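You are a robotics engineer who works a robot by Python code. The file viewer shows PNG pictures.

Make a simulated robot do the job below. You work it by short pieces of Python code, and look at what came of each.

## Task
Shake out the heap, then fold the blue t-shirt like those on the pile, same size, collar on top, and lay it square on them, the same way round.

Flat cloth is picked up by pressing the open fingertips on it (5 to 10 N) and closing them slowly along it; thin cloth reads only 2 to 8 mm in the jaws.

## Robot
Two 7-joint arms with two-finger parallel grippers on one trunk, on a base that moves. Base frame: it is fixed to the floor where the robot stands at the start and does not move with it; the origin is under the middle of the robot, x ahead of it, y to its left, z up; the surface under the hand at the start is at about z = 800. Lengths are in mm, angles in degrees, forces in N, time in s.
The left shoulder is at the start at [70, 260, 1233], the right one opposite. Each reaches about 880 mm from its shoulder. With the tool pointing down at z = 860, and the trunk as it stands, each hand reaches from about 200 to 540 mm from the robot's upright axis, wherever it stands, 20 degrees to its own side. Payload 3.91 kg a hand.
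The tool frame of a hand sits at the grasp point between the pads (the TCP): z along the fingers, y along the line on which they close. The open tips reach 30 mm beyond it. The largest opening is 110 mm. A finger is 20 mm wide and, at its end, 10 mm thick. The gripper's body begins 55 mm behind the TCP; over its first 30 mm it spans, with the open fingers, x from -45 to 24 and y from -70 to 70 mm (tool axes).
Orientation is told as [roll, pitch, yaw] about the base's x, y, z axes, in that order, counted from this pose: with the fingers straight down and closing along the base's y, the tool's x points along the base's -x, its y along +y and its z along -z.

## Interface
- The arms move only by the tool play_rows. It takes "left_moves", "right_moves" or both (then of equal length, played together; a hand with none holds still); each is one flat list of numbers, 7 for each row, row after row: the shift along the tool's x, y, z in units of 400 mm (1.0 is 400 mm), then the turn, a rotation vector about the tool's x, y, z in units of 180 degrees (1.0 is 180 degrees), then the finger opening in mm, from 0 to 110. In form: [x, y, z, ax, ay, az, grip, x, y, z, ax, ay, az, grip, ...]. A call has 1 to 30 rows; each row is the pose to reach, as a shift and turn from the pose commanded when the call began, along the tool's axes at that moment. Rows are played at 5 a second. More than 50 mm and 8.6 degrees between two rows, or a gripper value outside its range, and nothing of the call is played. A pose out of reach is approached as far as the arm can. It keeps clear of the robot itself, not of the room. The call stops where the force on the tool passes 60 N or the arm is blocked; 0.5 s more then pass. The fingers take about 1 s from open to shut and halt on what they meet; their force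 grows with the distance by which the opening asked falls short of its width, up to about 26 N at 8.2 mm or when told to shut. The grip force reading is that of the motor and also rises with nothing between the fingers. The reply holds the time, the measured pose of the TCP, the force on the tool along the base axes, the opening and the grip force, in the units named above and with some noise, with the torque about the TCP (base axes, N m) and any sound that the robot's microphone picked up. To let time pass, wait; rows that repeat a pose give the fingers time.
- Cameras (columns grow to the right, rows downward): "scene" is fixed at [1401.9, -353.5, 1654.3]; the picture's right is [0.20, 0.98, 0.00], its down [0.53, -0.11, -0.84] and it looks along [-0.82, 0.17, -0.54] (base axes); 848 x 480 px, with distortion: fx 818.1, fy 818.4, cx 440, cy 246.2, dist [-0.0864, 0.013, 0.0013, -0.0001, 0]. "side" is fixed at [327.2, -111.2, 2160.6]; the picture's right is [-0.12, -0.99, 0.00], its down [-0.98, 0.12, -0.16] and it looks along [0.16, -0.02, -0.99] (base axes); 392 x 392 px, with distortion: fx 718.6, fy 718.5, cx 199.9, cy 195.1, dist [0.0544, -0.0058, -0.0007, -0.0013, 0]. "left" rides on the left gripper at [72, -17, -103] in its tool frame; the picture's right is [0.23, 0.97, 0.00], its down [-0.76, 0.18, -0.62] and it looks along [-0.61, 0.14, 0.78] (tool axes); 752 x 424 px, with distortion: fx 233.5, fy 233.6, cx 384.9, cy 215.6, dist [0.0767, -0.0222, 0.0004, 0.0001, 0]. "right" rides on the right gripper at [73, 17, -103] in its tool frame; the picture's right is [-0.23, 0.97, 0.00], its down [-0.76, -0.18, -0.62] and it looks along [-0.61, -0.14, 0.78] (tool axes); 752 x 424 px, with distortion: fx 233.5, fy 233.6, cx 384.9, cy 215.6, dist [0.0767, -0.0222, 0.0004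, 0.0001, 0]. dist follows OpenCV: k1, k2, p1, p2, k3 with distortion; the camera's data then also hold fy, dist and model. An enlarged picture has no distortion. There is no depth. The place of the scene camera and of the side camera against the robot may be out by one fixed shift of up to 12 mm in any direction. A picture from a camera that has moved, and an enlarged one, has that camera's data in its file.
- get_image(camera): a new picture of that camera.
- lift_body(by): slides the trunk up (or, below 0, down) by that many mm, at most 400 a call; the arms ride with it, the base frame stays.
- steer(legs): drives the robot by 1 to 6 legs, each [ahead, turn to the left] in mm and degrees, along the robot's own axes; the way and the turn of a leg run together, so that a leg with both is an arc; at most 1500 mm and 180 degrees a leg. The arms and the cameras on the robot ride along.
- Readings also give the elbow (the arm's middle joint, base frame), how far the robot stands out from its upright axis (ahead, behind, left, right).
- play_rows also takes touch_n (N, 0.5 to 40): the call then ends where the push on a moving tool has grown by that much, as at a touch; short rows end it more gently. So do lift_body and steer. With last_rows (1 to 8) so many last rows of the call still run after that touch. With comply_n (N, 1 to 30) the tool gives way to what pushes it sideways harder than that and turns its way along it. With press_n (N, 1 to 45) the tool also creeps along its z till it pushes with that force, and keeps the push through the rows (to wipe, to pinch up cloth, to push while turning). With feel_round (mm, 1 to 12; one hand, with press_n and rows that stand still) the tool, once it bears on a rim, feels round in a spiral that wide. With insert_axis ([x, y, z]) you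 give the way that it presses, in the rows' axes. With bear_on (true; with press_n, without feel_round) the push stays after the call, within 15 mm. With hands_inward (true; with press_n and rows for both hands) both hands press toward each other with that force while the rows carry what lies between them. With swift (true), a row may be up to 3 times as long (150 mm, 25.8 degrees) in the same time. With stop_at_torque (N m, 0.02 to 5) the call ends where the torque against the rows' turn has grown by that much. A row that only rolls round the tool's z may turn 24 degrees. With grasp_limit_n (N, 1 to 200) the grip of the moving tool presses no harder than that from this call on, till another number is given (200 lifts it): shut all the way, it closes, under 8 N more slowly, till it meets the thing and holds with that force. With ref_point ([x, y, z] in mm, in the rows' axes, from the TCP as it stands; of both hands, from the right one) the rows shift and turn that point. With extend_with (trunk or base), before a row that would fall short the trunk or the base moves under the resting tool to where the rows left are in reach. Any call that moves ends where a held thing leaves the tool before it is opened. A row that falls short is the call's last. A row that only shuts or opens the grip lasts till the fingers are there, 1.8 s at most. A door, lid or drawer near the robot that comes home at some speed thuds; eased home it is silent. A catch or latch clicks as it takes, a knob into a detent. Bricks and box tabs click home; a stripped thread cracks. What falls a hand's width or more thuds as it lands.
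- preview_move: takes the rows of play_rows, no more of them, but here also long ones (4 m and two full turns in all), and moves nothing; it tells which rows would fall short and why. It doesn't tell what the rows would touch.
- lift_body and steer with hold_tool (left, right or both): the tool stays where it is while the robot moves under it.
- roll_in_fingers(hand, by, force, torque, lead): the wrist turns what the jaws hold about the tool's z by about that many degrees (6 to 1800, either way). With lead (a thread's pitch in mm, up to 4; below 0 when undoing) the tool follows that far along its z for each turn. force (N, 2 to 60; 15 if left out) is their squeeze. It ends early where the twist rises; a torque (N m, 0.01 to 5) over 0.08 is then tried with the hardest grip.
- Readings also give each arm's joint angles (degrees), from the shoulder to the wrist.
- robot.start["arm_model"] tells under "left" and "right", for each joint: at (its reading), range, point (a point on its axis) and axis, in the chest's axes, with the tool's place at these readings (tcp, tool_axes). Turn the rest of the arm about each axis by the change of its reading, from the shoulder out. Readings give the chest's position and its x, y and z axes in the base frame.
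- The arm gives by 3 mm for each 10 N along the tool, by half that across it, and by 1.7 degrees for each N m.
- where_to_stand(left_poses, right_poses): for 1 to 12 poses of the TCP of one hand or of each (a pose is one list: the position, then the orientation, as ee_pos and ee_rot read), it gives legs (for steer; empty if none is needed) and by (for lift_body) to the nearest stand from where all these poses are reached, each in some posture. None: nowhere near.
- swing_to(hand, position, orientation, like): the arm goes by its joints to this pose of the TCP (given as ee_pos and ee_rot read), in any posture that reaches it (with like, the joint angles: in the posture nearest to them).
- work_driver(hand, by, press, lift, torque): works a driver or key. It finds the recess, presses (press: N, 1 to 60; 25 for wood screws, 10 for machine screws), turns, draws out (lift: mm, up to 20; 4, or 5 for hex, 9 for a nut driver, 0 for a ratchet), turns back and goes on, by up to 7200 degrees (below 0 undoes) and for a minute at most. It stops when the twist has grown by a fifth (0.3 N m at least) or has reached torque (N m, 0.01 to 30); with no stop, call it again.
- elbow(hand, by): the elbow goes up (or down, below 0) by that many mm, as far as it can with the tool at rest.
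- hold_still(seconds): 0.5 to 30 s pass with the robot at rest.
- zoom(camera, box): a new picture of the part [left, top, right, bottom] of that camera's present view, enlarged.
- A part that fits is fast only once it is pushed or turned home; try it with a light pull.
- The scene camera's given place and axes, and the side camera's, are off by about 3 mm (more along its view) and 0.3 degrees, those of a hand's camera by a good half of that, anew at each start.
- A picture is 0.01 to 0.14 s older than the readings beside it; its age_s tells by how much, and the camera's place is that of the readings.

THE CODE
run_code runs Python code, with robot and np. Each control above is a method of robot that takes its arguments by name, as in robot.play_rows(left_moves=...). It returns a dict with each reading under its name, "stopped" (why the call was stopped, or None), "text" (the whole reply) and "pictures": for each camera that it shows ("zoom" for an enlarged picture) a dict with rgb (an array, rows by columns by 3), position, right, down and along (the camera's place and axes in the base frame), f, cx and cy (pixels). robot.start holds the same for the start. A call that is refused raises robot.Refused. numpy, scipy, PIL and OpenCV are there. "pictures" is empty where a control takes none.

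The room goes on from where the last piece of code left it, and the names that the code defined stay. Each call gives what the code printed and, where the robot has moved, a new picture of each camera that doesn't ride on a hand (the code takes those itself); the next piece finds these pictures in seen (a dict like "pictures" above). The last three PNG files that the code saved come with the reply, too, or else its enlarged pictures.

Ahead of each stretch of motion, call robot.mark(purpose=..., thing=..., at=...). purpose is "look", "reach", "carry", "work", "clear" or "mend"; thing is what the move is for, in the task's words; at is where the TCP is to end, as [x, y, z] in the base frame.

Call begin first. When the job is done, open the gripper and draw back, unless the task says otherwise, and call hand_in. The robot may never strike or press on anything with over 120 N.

Request:
begin()

```text
The code runs in /workdir/runs/start0.
t: 0.0
left_ee_pos: [447.9, 92.0, 1267.4]
left_ee_rot: [-0.1, 0.0, 0.1]
left_contact_force: [0.0, 0.0, 0.0]
left_moment: [0.0, 0.0, 0.0]
left_grip_width: 110.0
left_gripper_force: 0.2
left_joint angles: [156.4, 5.4, -133.3, 103.7, -39.6, 56.8, -171.4]
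left_elbow: [241.0, 273.0, 1572.0]
right_ee_pos: [493.2, -397.1, 1177.6]
right_ee_rot: [0.0, 0.0, -0.1]
right_contact_force: [0.0, 0.0, 0.0]
right_moment: [0.0, 0.0, 0.0]
right_grip_width: 110.0
right_gripper_force: 0.2
right_joint angles: [-35.7, 139.3, 40.6, 101.3, -74.5, 35.8, 138.1]
right_elbow: [264.0, -492.0, 1463.0]
trunk travel left (down, up): [-743.0, 197.0]
robot x, y, heading: [-0.3, -0.2, -0.2]
stands out: [550.0, 280.0, 340.0, 580.0]
chest position: [0.2, -0.2, 1232.9]
chest axes: [[1.0, 0.0, -0.0001], [0.0, 1.0, 0.0001], [0.0001, -0.0001, 1.0]]
at 0 s; pictures: scene, side
```

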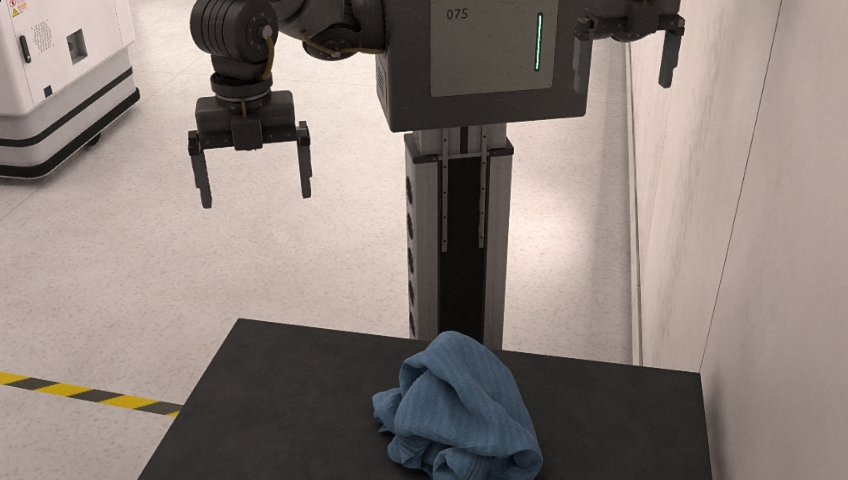

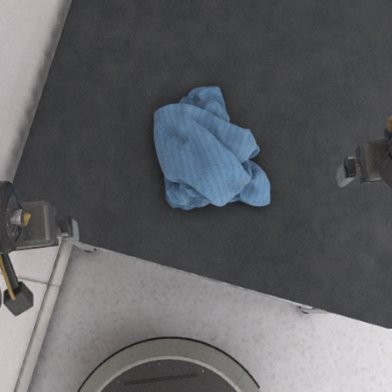

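```python
from PIL import Image
import cv2, os
print(robot.start.keys())
print(robot.start['arm_model'])
def save(p,name,scale=1):
    im=Image.fromarray(p['rgb'].astype(np.uint8))
    if scale!=1: im=im.resize((int(im.width*scale),int(im.height*scale)),Image.LANCZOS)
    im.save(name)
L=robot.get_image(camera='left'); R=robot.get_image(camera='right')
print(L['text'])
pl=L['pictures']['left']; pr=R['pictures']['right']
print({k:v for k,v in pl.items() if k!='rgb'})
save(pl,'l.png',2); save(pr,'r.png',2)
print(os.getcwd())
```

```text
dict_keys(['stopped', 'text', 't', 'left_ee_pos', 'left_ee_rot', 'left_contact_force', 'left_moment', 'left_grip_width', 'left_gripper_force', 'left_joint angles', 'left_elbow', 'right_ee_pos', 'right_ee_rot', 'right_contact_force', 'right_moment', 'right_grip_width', 'right_gripper_force', 'right_joint angles', 'right_elbow', 'trunk travel left (down, up)', 'robot x, y, heading', 'stands out', 'chest position', 'chest axes', 'pictures', 'arm_model'])
{'left': {'at': [156.45, 5.39, -133.26, 103.69, -39.6, 56.79, -171.36], 'range': [[-66.0, 170.0], [-23.0, 147.0], [-147.0, 147.0], [2.0, 144.0], [-84.0, 84.0], [-115.0, 115.0], [-172.0, 172.0]], 'point': [[69.8, 187.9, 0.1], [69.8, 260.3, 0.1], [115.0, 271.0, 103.7], [240.6, 273.4, 338.9], [383.4, 102.2, 267.1], [447.6, 92.5, 224.7], [447.6, 92.5, 169.7]], 'axis': [[0.0, -1.0, 0.0001], [-0.9168, 0.0, 0.3995], [-0.3977, -0.094, -0.9127], [0.642, 0.6822, -0.35], [-0.5415, 0.0803, -0.8369], [0.1486, 0.9889, -0.0013], [-0.0002, 0.0013, 1.0]], 'slides': [False, False, False, False, False, False, False], 'tcp': [447.6, 92.3, 34.7], 'tool_axes': [[-1.0, -0.0017, -0.0002], [-0.0017, 1.0, -0.0013], [0.0002, -0.0013, -1.0]]}, 'right': {'at': [-35.69, 139.27, 40.64, 101.3, -74.54, 35.77, 138.06], 'range':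 [[-66.0, 170.0], [-23.0, 147.0], [-147.0, 147.0], [2.0, 144.0], [-84.0, 84.0], [-115.0, 115.0], [-172.0, 172.0]], 'point': [[69.8, -187.6, 0.1], [69.8, -260.0, 0.1], [120.0, -334.1, 70.0], [263.9, -491.6, 230.0], [459.2, -366.4, 197.9], [492.8, -396.8, 135.0], [492.8, -396.8, 80.0]], 'axis': [[0.0, -1.0, 0.0001], [-0.8122, 0.0001, 0.5834], [0.4421, -0.6524, 0.6156], [-0.2401, 0.5752, 0.782], [0.6029, -0.543, 0.5845], [0.6693, 0.743, 0.0], [0.0, 0.0, -1.0]], 'slides': [False, False, False, False, False, False, False], 'tcp': [492.8, -396.8, -55.0], 'tool_axes': [[-1.0, 0.0013, 0.0], [0.0013, 1.0, 0.0], [0.0, 0.0, -1.0]]}}
taken
{'position': array([ 376.6,   75.2, 1371.5]), 'right': array([-2.281e-01,  9.737e-01, -8.000e-04]), 'down': array([0.7616, 0.1788, 0.6229]), 'along': array([ 0.6067,  0.1415, -0.7823]), 'f': 233.5, 'cx': 384.9, 'cy': 215.6, 'fy': 233.6, 'dist': array([ 0.0767, -0.0222,  0.0004,  0.0001,  0.    ]), 'model': 'radial', 'age_s': 0.023}
/workdir/runs/start0
at 0 s; pictures: l.png, r.png
```

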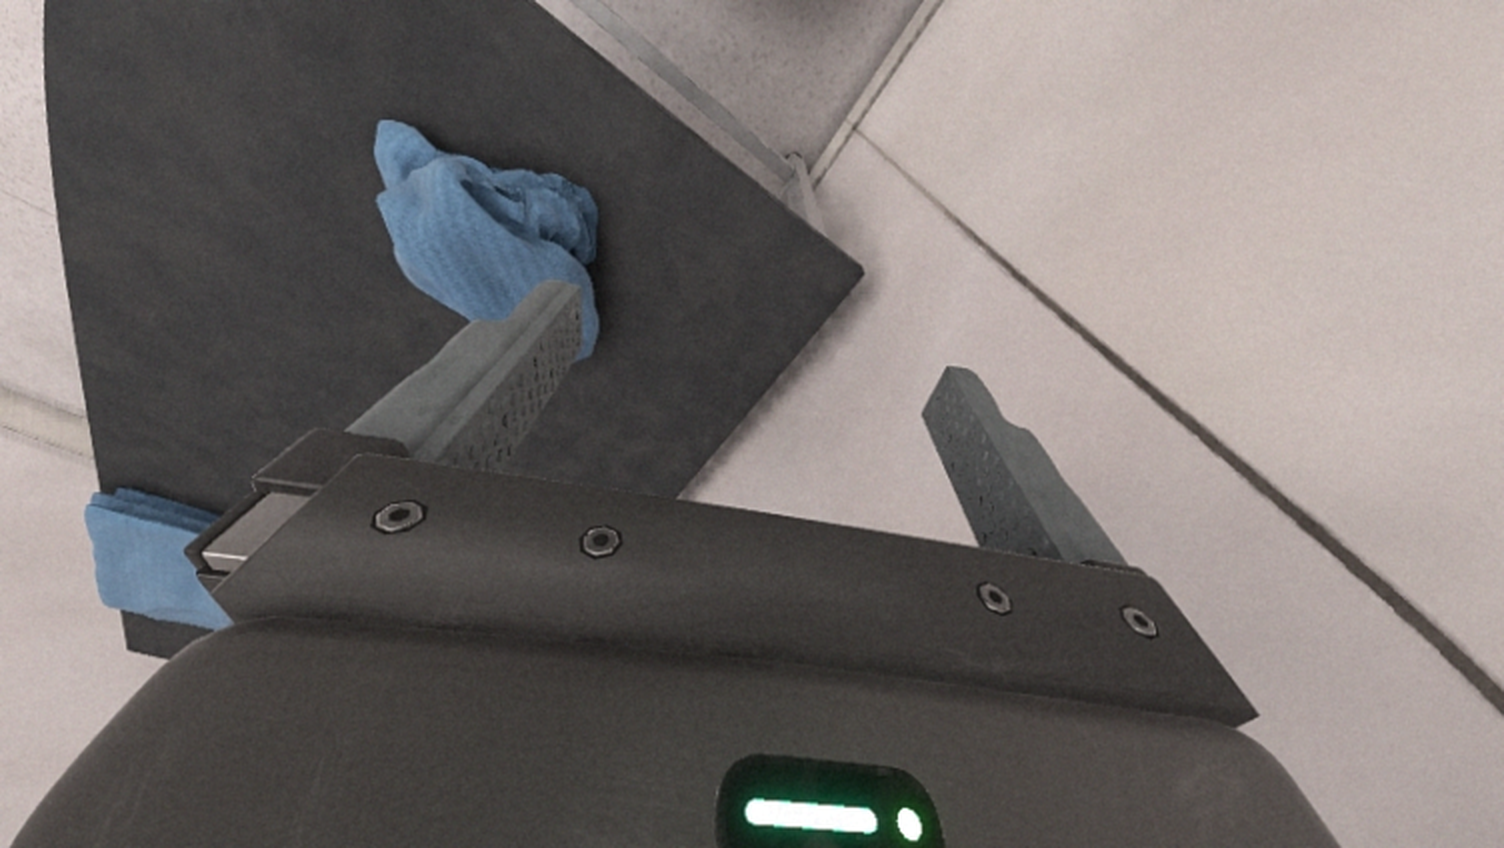

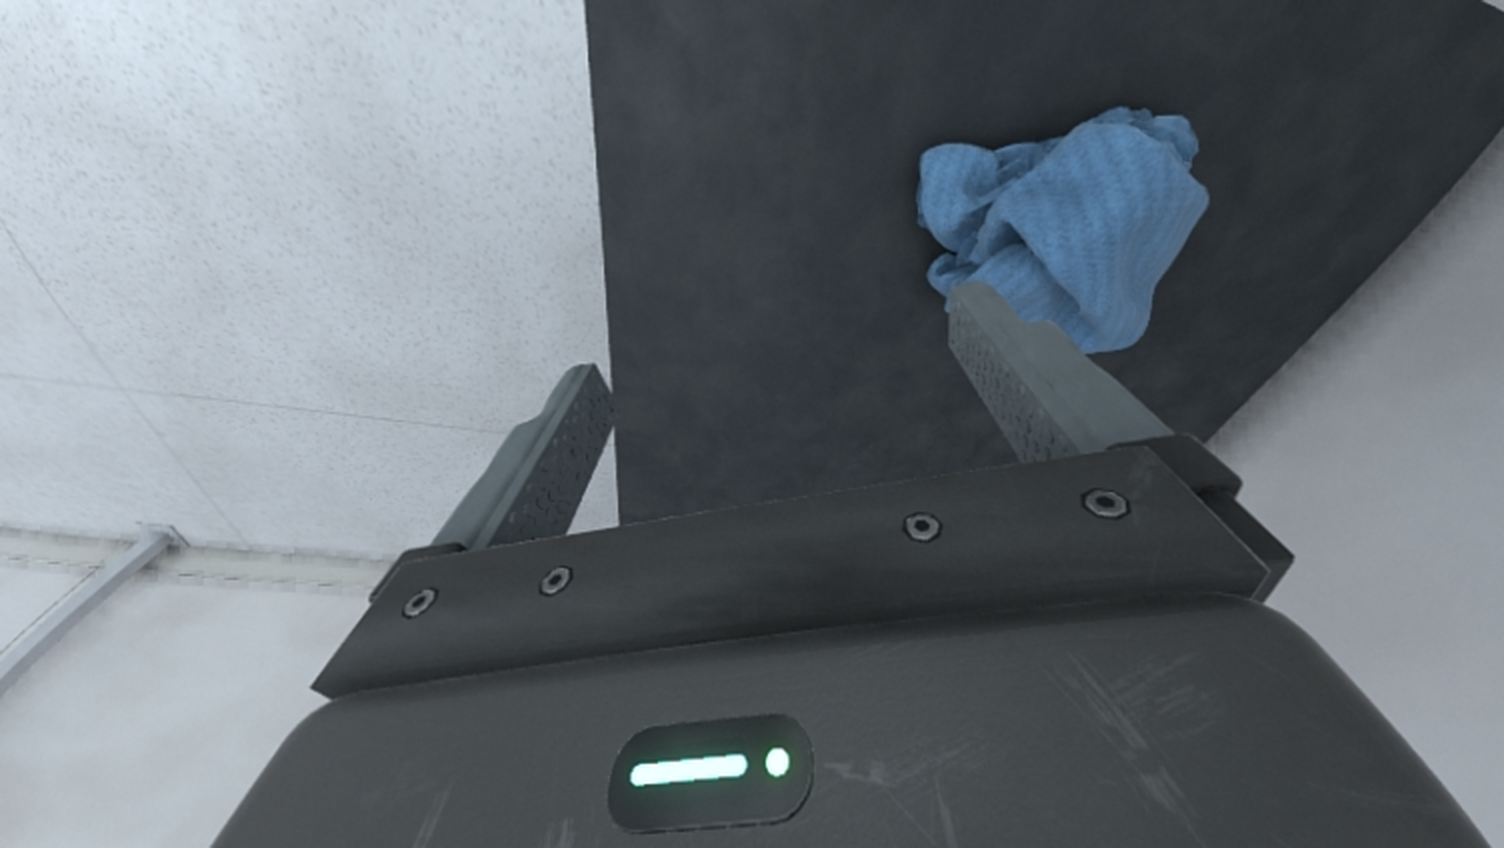

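```python
def proj(p,P):
    P=np.asarray(P,float); d=P-p['position']
    x=d@p['right']; y=d@p['down']; z=d@p['along']
    z=np.where(z<1,np.nan,z)
    x=x/z;y=y/z
    D=p.get('dist')
    if D is not None:
        k1,k2,p1,p2,k3=D
        r2=x*x+y*y
        r2=np.where(r2>3.6,np.nan,r2)
        f=1+k1*r2+k2*r2**2+k3*r2**3
        x,y=x*f+2*p1*x*y+p2*(r2+2*x*x), y*f+p1*(r2+2*y*y)+2*p2*x*y
    return np.stack([p['f']*x+p['cx'],p.get('fy',p['f'])*y+p['cy']],-1)
def ray(p,u,v):
    K=np.array([[p['f'],0,p['cx']],[0,p.get('fy',p['f']),p['cy']],[0,0,1.]])
    D=p.get('dist'); D=np.zeros(5) if D is None else np.array(D,float)
    x,y=cv2.undistortPointsIter(np.array([[[u,v]]],float),K,D,None,None,(3,100,1e-9))[0,0]
    d=x*p['right']+y*p['down']+p['along']
    return np.array(p['position'],float),d/np.linalg.norm(d)
def bp(p,u,v,z=800):
    o,d=ray(p,u,v); return o+d*(z-o[2])/d[2]
def tri(*obs):
    A=np.zeros((3,3));b=np.zeros(3);rs=[]
    for p,u,v in obs:
        o,d=ray(p,u,v);M=np.eye(3)-np.outer(d,d);A+=M;b+=M@o;rs.append((o,M))
    X=np.linalg.solve(A,b)
    return X,[round(float(np.linalg.norm(M@(X-o))),1) for o,M in rs]
def ortho(p,z=800,xr=(100,1500),yr=(-900,500),s=0.7,grid=100):
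    # image up=+x, left=+y
    H=int((xr[1]-xr[0])*s);W=int((yr[1]-yr[0])*s)
    xs=xr[1]-np.arange(H)/s; ys=yr[1]-np.arange(W)/s
    X,Y=np.meshgrid(xs,ys,indexing='ij')
    uv=proj(p,np.stack([X,Y,np.full_like(X,z)],-1)); uv=np.nan_to_num(uv,nan=-99).astype(np.float32)
    im=cv2.remap(p['rgb'].astype(np.uint8),uv[...,0],uv[...,1],cv2.INTER_CUBIC)
    if grid:
        ov=im.copy()
        for x in range(int(np.ceil(xr[0]/grid)*grid),int(xr[1])+1,grid):
            r=int((xr[1]-x)*s);cv2.line(ov,(0,r),(W,r),(255,255,0),1);cv2.putText(im,str(x),(2,r-2),0,0.4,(255,60,60),1);cv2.putText(ov,str(x),(2,r-2),0,0.4,(255,60,60),1)
        for y in range(int(np.ceil(yr[0]/grid)*grid),int(yr[1])+1,grid):
            c=int((yr[1]-y)*s);cv2.line(ov,(c,0),(c,H),(255,255,0),1);cv2.putText(im,str(y),(c+2,12),0,0.4,(255,60,60),1);cv2.putText(ov,str(y),(c+2,12),0,0.4,(255,60,60),1)
        im=cv2.addWeighted(im,0.75,ov,0.25,0)
    return im
def sv(a,name): Image.fromarray(a.astype(np.uint8)).save(name)
S0=robot.start['pictures']
sv(ortho(pl),'ol.png');sv(ortho(pr),'or.png')
sv(np.hstack([ortho(S0['side']),ortho(S0['scene'])]),'os.png')
print(bp(pl,863/2,270/2),bp(pl,127/2,650/2),bp(pl,90/2,500/2),bp(pl,105/2,605/2))
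print(bp(S0['scene'],238,319),bp(S0['scene'],700,373),bp(S0['scene'],140,478),bp(S0['scene'],711,478))
```

```text
[549.9120534  231.79048901 800.        ] [ 1766.28807756 -1091.98509941   800.        ] [1217.19980348 -881.44267087  800.        ] [ 1568.62816841 -1036.2044238    800.        ]
[ 257.74651753 -467.58494758  800.        ] [545.36248325 240.31205236 800.        ] [ 588.73915992 -600.46623393  800.        ] [745.09515413 157.49865355 800.        ]
at 0 s; pictures: ol.png, or.png, os.png
```

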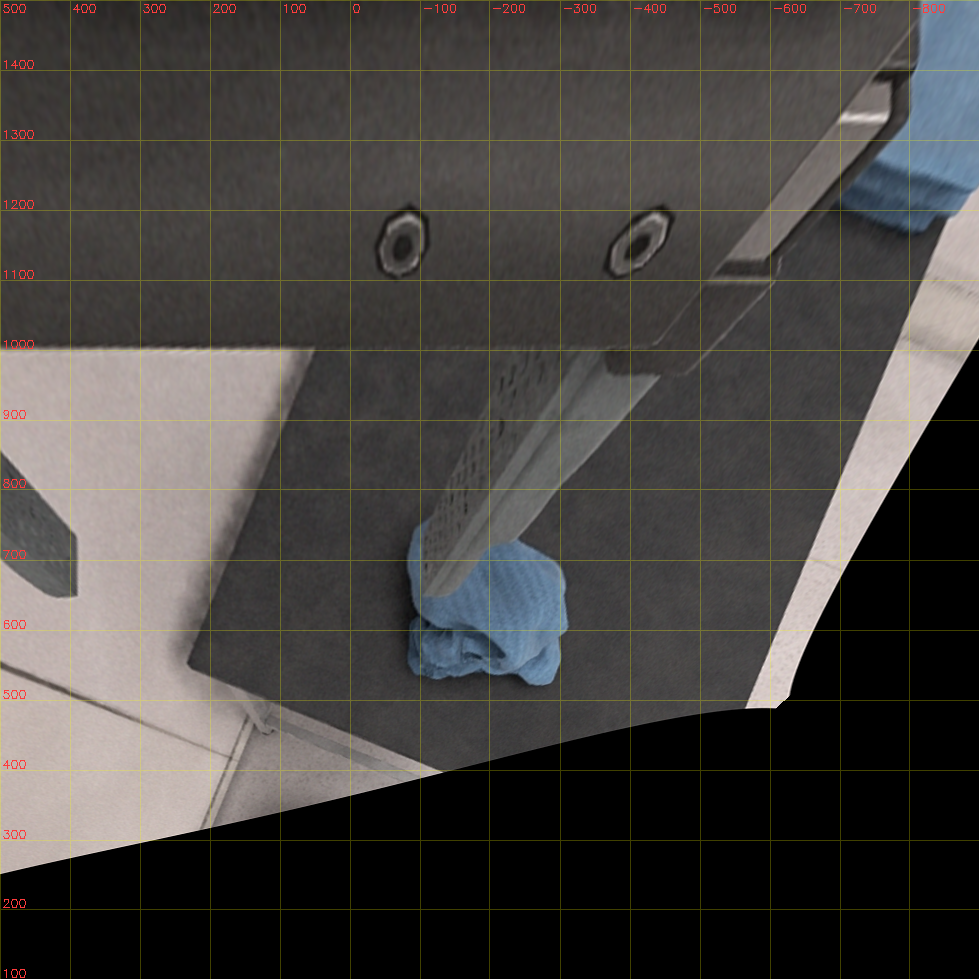

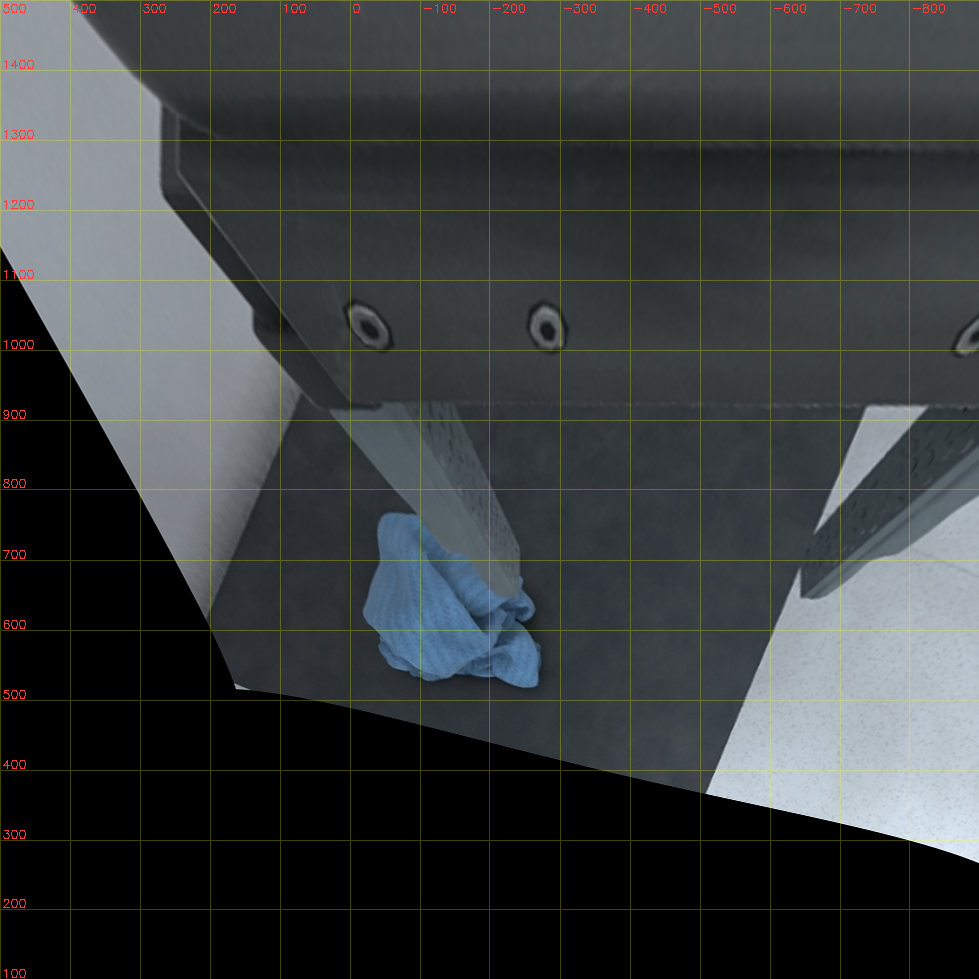

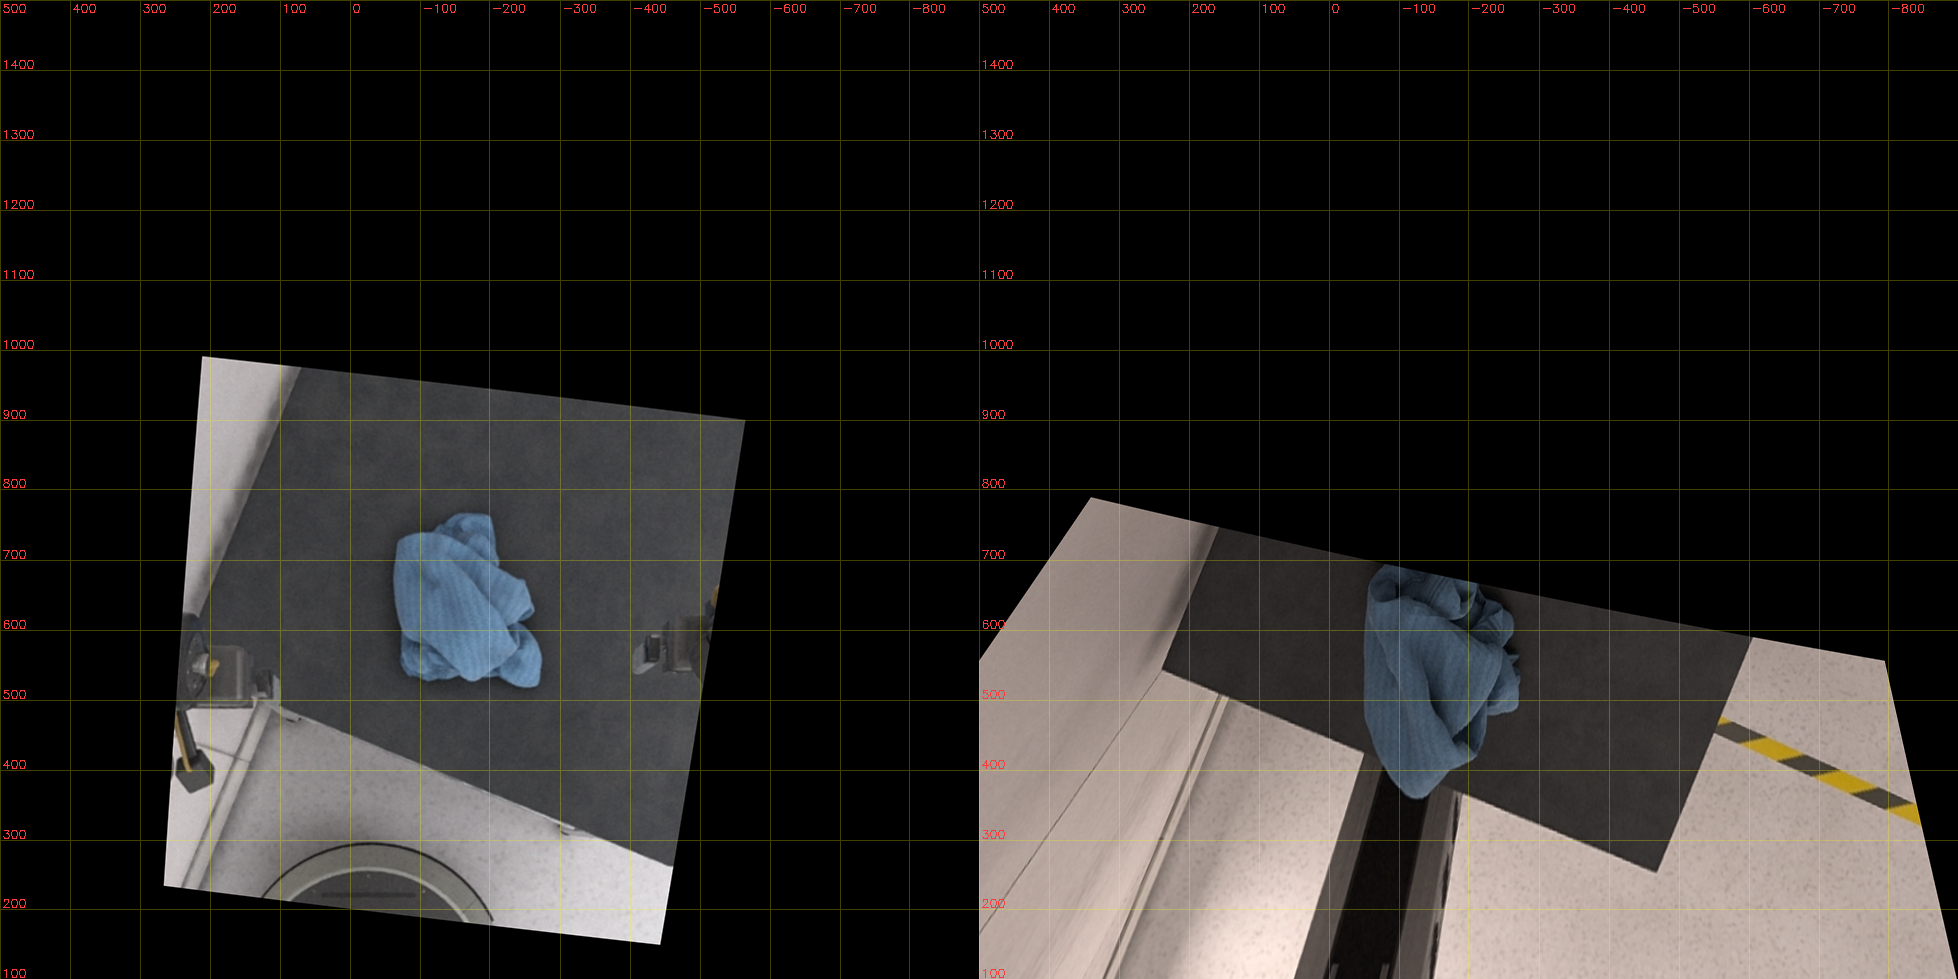

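```python
z1=robot.zoom(camera='left',box=[20,225,150,335])['pictures']['zoom']
print({k:(v if k!='rgb' else v.shape) for k,v in z1.items()})
z2=robot.zoom(camera='side',box=[135,70,290,225])['pictures']['zoom']
z3=robot.zoom(camera='scene',box=[350,320,570,480])['pictures']['zoom']
print(z2['rgb'].shape,z3['rgb'].shape)
save(z1,'z1.png');save(z2,'z2.png',2);save(z3,'z3.png')
```

```text
{'position': array([ 376.6,   75.2, 1371.5]), 'right': array([-2.281e-01,  9.737e-01, -8.000e-04]), 'down': array([0.7616, 0.1788, 0.6229]), 'along': array([ 0.6067,  0.1415, -0.7823]), 'f': 941.8, 'cx': 1520.9, 'cy': -34.9, 'age_s': 0.023, 'rgb': (421, 752, 3)}
(392, 392, 3) (482, 848, 3)
at 0 s; pictures: z1.png, z2.png, z3.png
```

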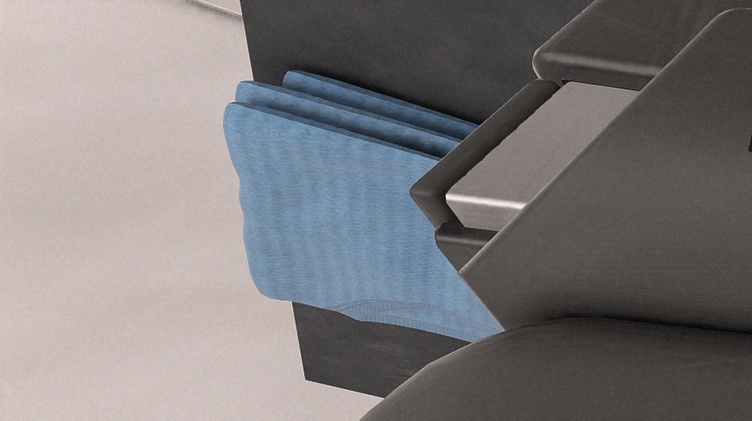

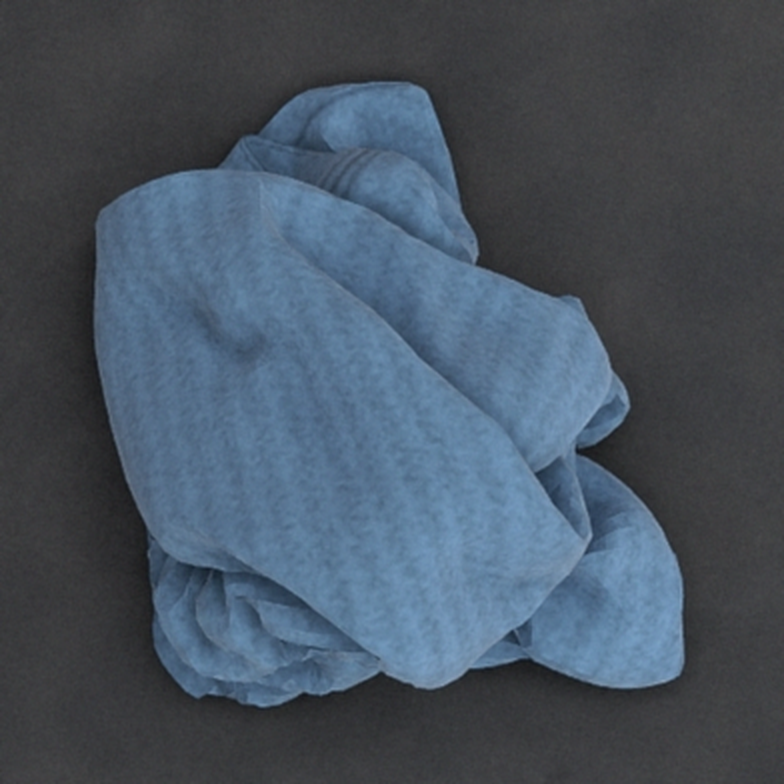

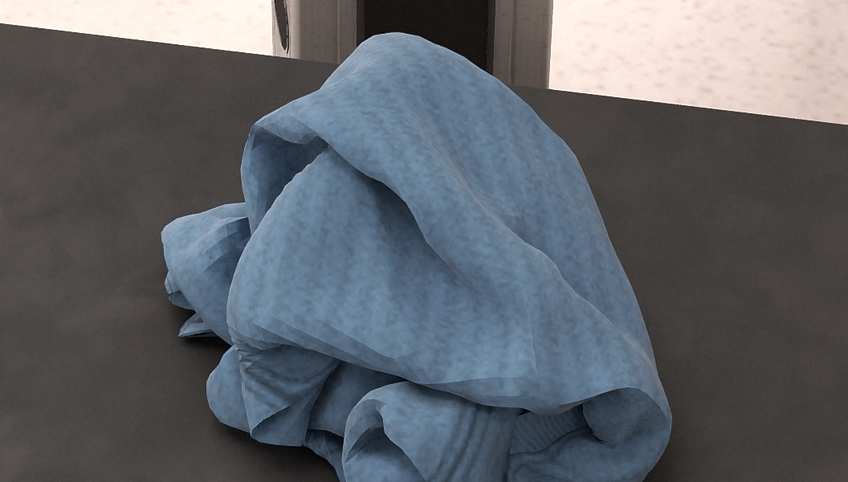

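```python
import time
from scipy.spatial.transform import Rotation as Rot
from scipy.optimize import least_squares
A0=np.array([258.,-468.]); th=np.radians(-22.07)
eu=np.array([np.cos(th),np.sin(th),0]); ev=np.array([-np.sin(th),np.cos(th),0]); ez=np.array([0,0,1.])
def T2B(u,v,z=800): return np.array([A0[0],A0[1],0])+u*eu+v*ev+z*ez
def B2T(P):
    d=np.asarray(P,float)-np.array([A0[0],A0[1],0]); return np.stack([d@eu,d@ev,d@ez],-1)
np.set_printoptions(precision=1,suppress=True,linewidth=160)
for z in (830,850,870):
    print(z,[B2T(bp(z1,*q,z)) for q in [(230,104),(262,297),(440,160),(335,310),(500,335)]])
print(B2T(bp(z1,287,82,800)),B2T(bp(z1,304,380,800)),B2T(bp(z1,241,15,800)))
AM=robot.start['arm_model']
def fk(side,q,allp=False):
    m=AM[side];R=np.eye(3);t=np.zeros(3);pts=[]
    for i in range(7):
        p=np.array(m['point'][i]);a=np.array(m['axis'][i]);a=a/np.linalg.norm(a)
        pts.append(R@p+t)
        Ri=cv2.Rodrigues(a*np.radians(q[i]-m['at'][i]))[0]
        t=t+R@(p-Ri@p);R=R@Ri
    P=R@np.array(m['tcp'])+t; Rt=R@np.array(m['tool_axes']).T
    return (P,Rt,np.array(pts)) if allp else (P,Rt)
for s in ('left','right'):
    P,Rt,pts=fk(s,AM[s]['at'],True);print(np.linalg.norm(np.diff(np.vstack([pts,P]),axis=0),axis=1))
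    print(fk(s,[0,0,0,0,0,0,0],True))
z4=robot.zoom(camera='left',box=[250,0,480,130])['pictures']['zoom'];save(z4,'z4.png')
z5=robot.zoom(camera='side',box=[0,200,392,392])['pictures']['zoom'];save(z5,'z5.png',2)
```

```text
830 [array([1001.2,    3.1,  830. ]), array([1357.4,   -4.7,  830. ]), array([987.8, 145.7, 830. ]), array([1344.6,   54.9,  830. ]), array([1303.6,  196.2,  830. ])]
850 [array([960.8,  23.2, 850. ]), array([1303.7,   15.7,  850. ]), array([947.8, 160.6, 850. ]), array([1291.4,   73.1,  850. ]), array([1252. ,  209.2,  850. ])]
870 [array([920.3,  43.3, 870. ]), array([1250.1,   36.1,  870. ]), array([907.9, 175.4, 870. ]), array([1238.3,   91.3,  870. ]), array([1200.4,  222.2,  870. ])]
[997.5  16.4 800. ] [1638.   -12.5  800. ] [919.7  -7.2 800. ]
[ 72.4 113.5 266.6 234.2  77.5  55.  135. ]
(array([  69.7,  260.1, -878. ]), array([[-1., -0.,  0.],
       [-0.,  1., -0.],
       [-0., -0., -1.]]), array([[  69.8,  187.9,    0.1],
       [  69.8,  260.3,    0.1],
       [  69.8,  260.3, -113.5],
       [ 100.8,  260.3, -378.3],
       [  69.8,  260.3, -610.4],
       [  69.7,  260.3, -688. ],
       [  69.8,  260.2, -743. ]]))
[ 72.4 113.6 266.7 234.2  77.5  55.  135. ]
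(array([  69.8, -260.1, -878. ]), array([[-1.,  0.,  0.],
       [ 0.,  1., -0.],
       [-0., -0., -1.]]), array([[  69.8, -187.6,    0.1],
       [  69.8, -260. ,    0.1],
       [  69.8, -260. , -113.5],
       [ 100.8, -260. , -378.3],
       [  69.8, -260.1, -610.5],
       [  69.8, -260. , -688. ],
       [  69.8, -260. , -743. ]]))
at 0 s; pictures: z4.png, z5.png
```

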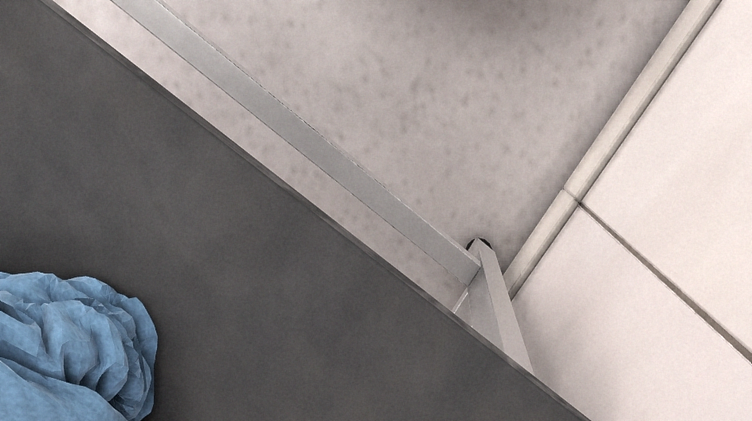

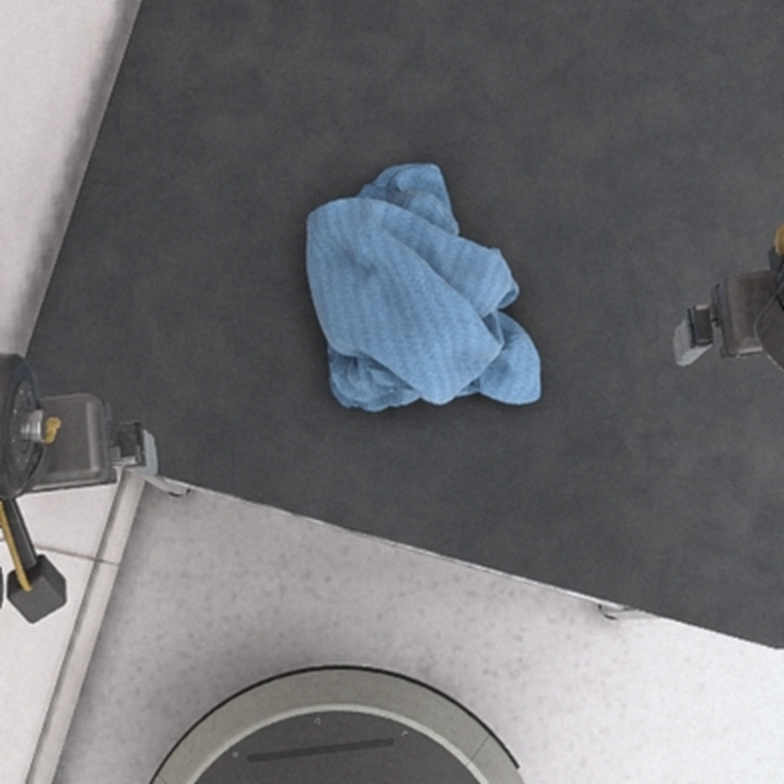

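```python
R0=np.diag([-1.,1,-1])
def rpy2R(rpy): return Rot.from_euler('xyz',rpy,degrees=True).as_matrix()@R0
def R2rpy(R): return Rot.from_matrix(R@R0.T).as_euler('xyz',degrees=True)
def rod(a,t):
    K=np.array([[0,-a[2],a[1]],[a[2],0,-a[0]],[-a[1],a[0],0]]);return np.eye(3)+np.sin(t)*K+(1-np.cos(t))*K@K
MM={s:dict(p=np.array(AM[s]['point']),a=np.array([np.array(a)/np.linalg.norm(a) for a in AM[s]['axis']]),at=np.array(AM[s]['at']),rg=np.array(AM[s]['range']),tcp=np.array(AM[s]['tcp']),R=np.array(AM[s]['tool_axes']).T) for s in AM}
def fkj(side,q):
    m=MM[side];R=np.eye(3);t=np.zeros(3);pts=np.zeros((7,3));ax=np.zeros((7,3))
    for i in range(7):
        p=m['p'][i];pts[i]=R@p+t;ax[i]=R@m['a'][i]
        Ri=rod(m['a'][i],np.radians(q[i]-m['at'][i]));t=t+R@(p-Ri@p);R=R@Ri
    P=R@m['tcp']+t
    J=np.vstack([np.cross(ax,P-pts).T,ax.T*200])
    return P,R@m['R'],pts,ax,J
def ik(side,P,R,q0,it=80,mg=3,center=0.05):
    m=MM[side];lo=m['rg'][:,0]+mg;hi=m['rg'][:,1]-mg;q=np.clip(np.array(q0,float),lo,hi);mid=(lo+hi)/2;hf=(hi-lo)/2
    for k in range(it):
        p,r,pts,ax,J=fkj(side,q)
        e=np.r_[P-p,cv2.Rodrigues(R@r.T)[0].ravel()*200];n=np.linalg.norm(e)
        if n<0.5 and (center==0 or k>it//2): break
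        if n>80:e*=80/n
        W=np.ones(7)
        for _ in range(3):
            Jw=J*W;Ji=Jw.T@np.linalg.inv(Jw@Jw.T+25*np.eye(6))
            g=-center*((q-mid)/hf)**3*(k<it*0.7)
            dq=np.degrees(Ji@e+W*(g-Ji@(Jw@g)))
            bad=((q+dq>hi)&(q>=hi-1e-6))|((q+dq<lo)&(q<=lo+1e-6))
            if not bad.any():break
            W[bad]=0
        q=np.clip(q+np.clip(dq,-15,15),lo,hi)
    p,r,pts,ax,J=fkj(side,q)
    return q,np.linalg.norm(np.r_[P-p,cv2.Rodrigues(R@r.T)[0].ravel()*200]),pts
rng=np.random.default_rng(0)
def iks(side,P,R,n=12):
    m=MM[side];out=[]
    for i in range(n):
        q,e,pts=ik(side,np.array(P,float),R,rng.uniform(m['rg'][:,0],m['rg'][:,1]),center=0.2)
        if e<2 and not any(np.abs(q-o[0]).max()<15 for o in out): out.append((q,pts[3]))
    return out
for s in MM: print(np.round(fkj(s,np.zeros(7))[3],2))
t0=time.time()
for s,sg in (('left',1),('right',-1)):
  for P in ([400,200*sg,-400],[600,200*sg,-400],[700,260*sg,-300],[500,100*sg,0],[500,100*sg,300]):
    print(s,P)
    for q,el in iks(s,P,rpy2R([0,0,0])): print('   ',q,el)
print(time.time()-t0)
```

```text
[[ 0. -1.  0.]
 [ 1. -0.  0.]
 [-0.  0.  1.]
 [ 0. -1.  0.]
 [ 1.  0.  0.]
 [ 0. -1.  0.]
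 [-0.  0.  1.]]
[[ 0. -1.  0.]
 [-1.  0. -0.]
 [ 0. -0. -1.]
 [ 0. -1.  0.]
 [-1.  0. -0.]
 [-0. -1.  0.]
 [ 0. -0. -1.]]
left [400, 200, -400]
left [600, 200, -400]
    [  33.4   -3.6   -5.4   78.6   -0.  -112.     6.5] [ 303.2  233.8 -298.1]
    [ 78.5  18.4 -95.9  64.5 -76.7  -5.8 136. ] [430.5 350.4 -76.7]
left [700, 260, -300]
    [  92.5   -3.6  133.6   27.4   69.1   39.  -120.3] [449.4 258.8  -5. ]
    [  93.3    4.2 -134.7   30.   -67.1   39.3  122.7] [449.4 266.   -0.1]
left [500, 100, 0]
    [ 134.4   10.3 -109.7   91.1  -79.1   43.3  167.3] [346.7 299.1 256.9]
left [500, 100, 300]
right [400, -200, -400]
right [600, -200, -400]
    [ 78.   18.4 -94.7  64.3 -77.4  -6.6 135.5] [ 429.9 -350.4  -79.2]
    [  33.4   -3.6   -5.3   78.6   -0.1 -112.     6.5] [ 303.3 -233.5 -298.2]
right [700, -260, -300]
    [  55.5    0.2   -1.9   54.9    4.8 -110.4   -3.6] [ 399.2 -260.5 -188.8]
    [  93.3    4.2 -134.7   30.   -67.1   39.3  122.7] [ 449.5 -265.9   -0.1]
    [  92.5   -3.6  133.5   27.4   69.1   38.9 -120.2] [ 449.5 -258.6   -4.9]
right [500, -100, 0]
right [500, -100, 300]
3.1461009979248047
at 0 s; pictures: none, as the robot has not moved
```

```python
def zm(cam,box): return robot.zoom(camera=cam,box=[int(b) for b in box])['pictures']['zoom']
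za=zm('side',[170,78,245,153]); zb=zm('scene',[420,420,540,480]); zc=zm('right',[445,45,615,185]); zd=zm('left',[175,50,310,190])
save(za,'za.png',2);save(zb,'zb.png',1.5)
sv(np.vstack([zc['rgb'],zd['rgb']]),'zc.png')
print('wall base',B2T(bp(z4,505,272,0)),B2T(bp(z4,690,2,0)))
print('bar',[ (z,B2T(bp(z4,470,270,z)),B2T(bp(z4,130,2,z))) for z in (100,200,300)], 'foot',B2T(bp(z4,478,247,0)))
print('robot',B2T([0,0,0]))
print(B2T(bp(z5,10,384,0)),B2T(bp(z5,60,250,0)))
```

```text
wall base [ 47.2 772.4   0. ] [-342.1  774.4    0. ]
bar [(100, array([ 64.1, 713. , 100. ]), array([ 69.5, 201.1, 100. ])), (200, array([ 51.7, 700.1, 200. ]), array([ 56.6, 228.4, 200. ])), (300, array([ 39.2, 687.1, 300. ]), array([ 43.7, 255.7, 300. ]))] foot [ 44.2 717.2   0. ]
robot [-414.9  336.8    0. ]
[-416.6  833.1    0. ] [ -5.8 807.9   0. ]
at 0 s; pictures: za.png, zb.png, zc.png
```

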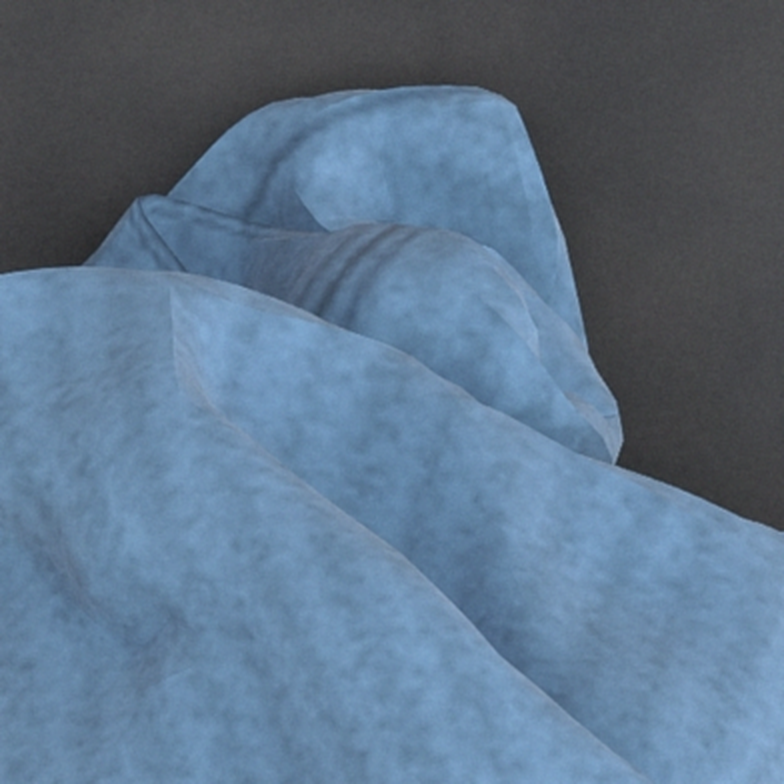

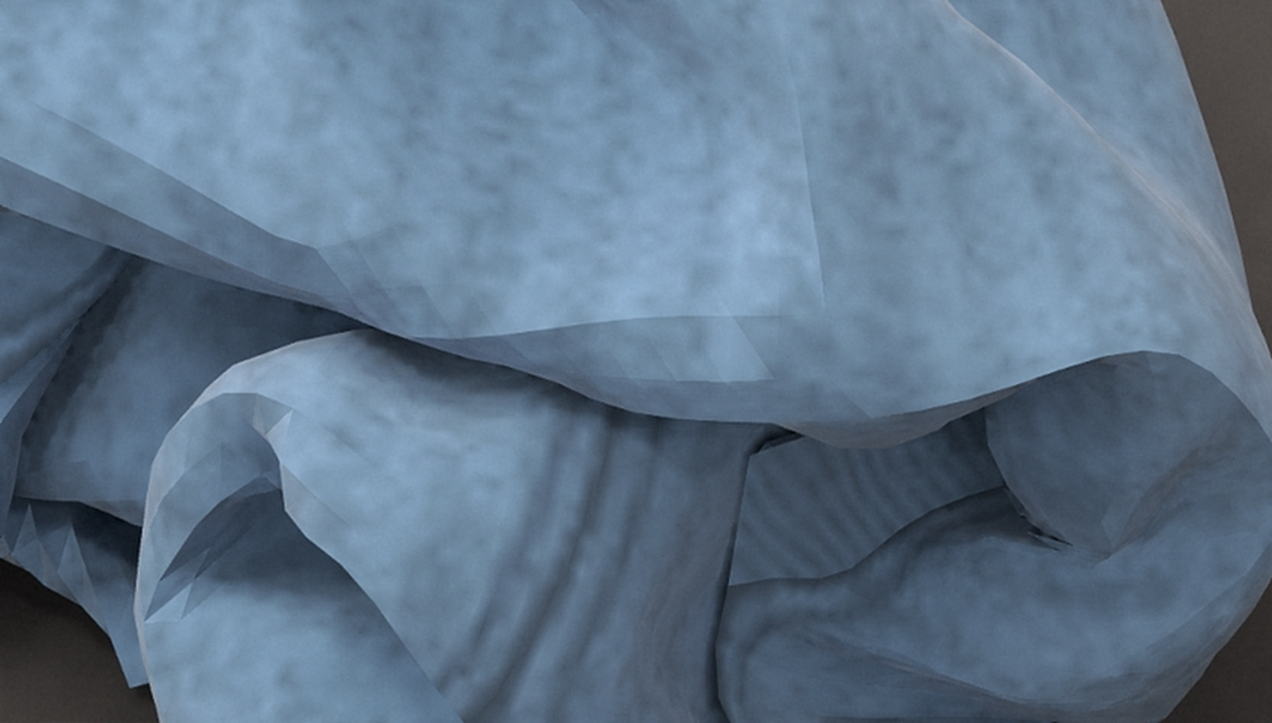

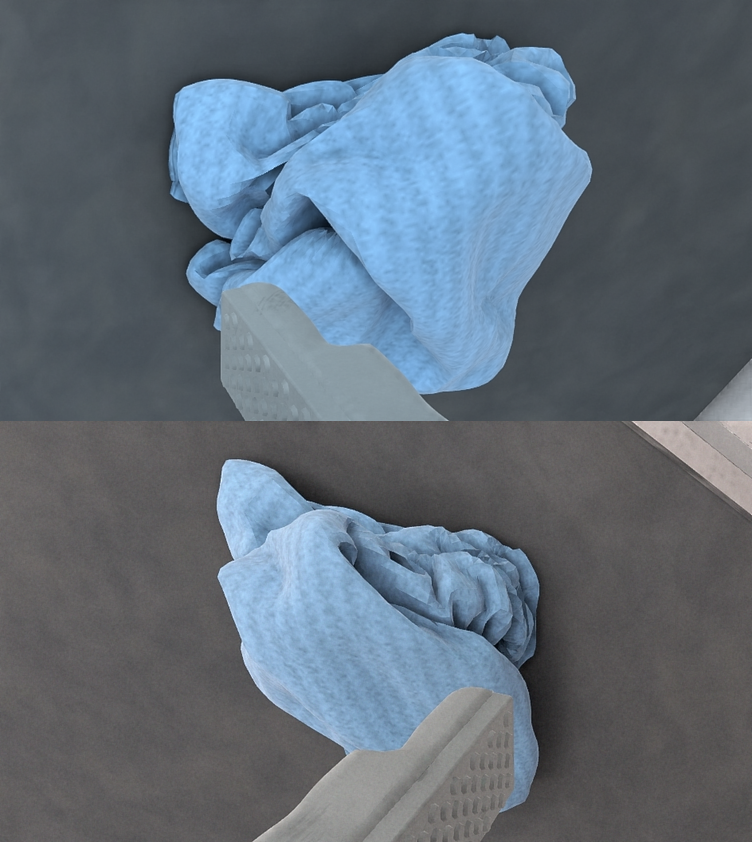

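```python
def epi(pa,u,v,pb,zs=range(800,960,10)):
    return [(z,proj(pb,bp(pa,u,v,z))) for z in zs]
def draw_epi(pa,pts,pb,sc,zs=range(800,950,20)):
    im=cv2.resize(pb['rgb'].astype(np.uint8),None,fx=sc,fy=sc,interpolation=cv2.INTER_CUBIC)
    cols=[(255,0,0),(0,255,0),(255,255,0),(255,0,255),(255,255,255),(0,255,255)]
    for (u,v),c in zip(pts,cols):
        for z,q in epi(pa,u,v,pb,zs):
            if np.isfinite(q).all():
                q=(q*sc).astype(int);cv2.circle(im,tuple(int(a) for a in q),3,c,-1);cv2.putText(im,str(z),(int(q[0])+4,int(q[1])),0,0.4,c,1)
    return im
pts=[(350/2,262/2),(145/2,200/2),(500/2,260/2),(618/2,430/2),(172/2,288/2)]
zb2=zm('scene',[380,380,560,480])
sv(draw_epi(za,pts,zb2,1.7),'e.png')
for q in pts: print(bp(za,*q,850))
```

```text
[ 718.7 -164.3  850. ]
[ 734.6 -128.8  850. ]
[ 715.9 -191.2  850. ]
[ 681.9 -208.4  850. ]
[ 717.6 -131.8  850. ]
at 0 s; pictures: e.png
```

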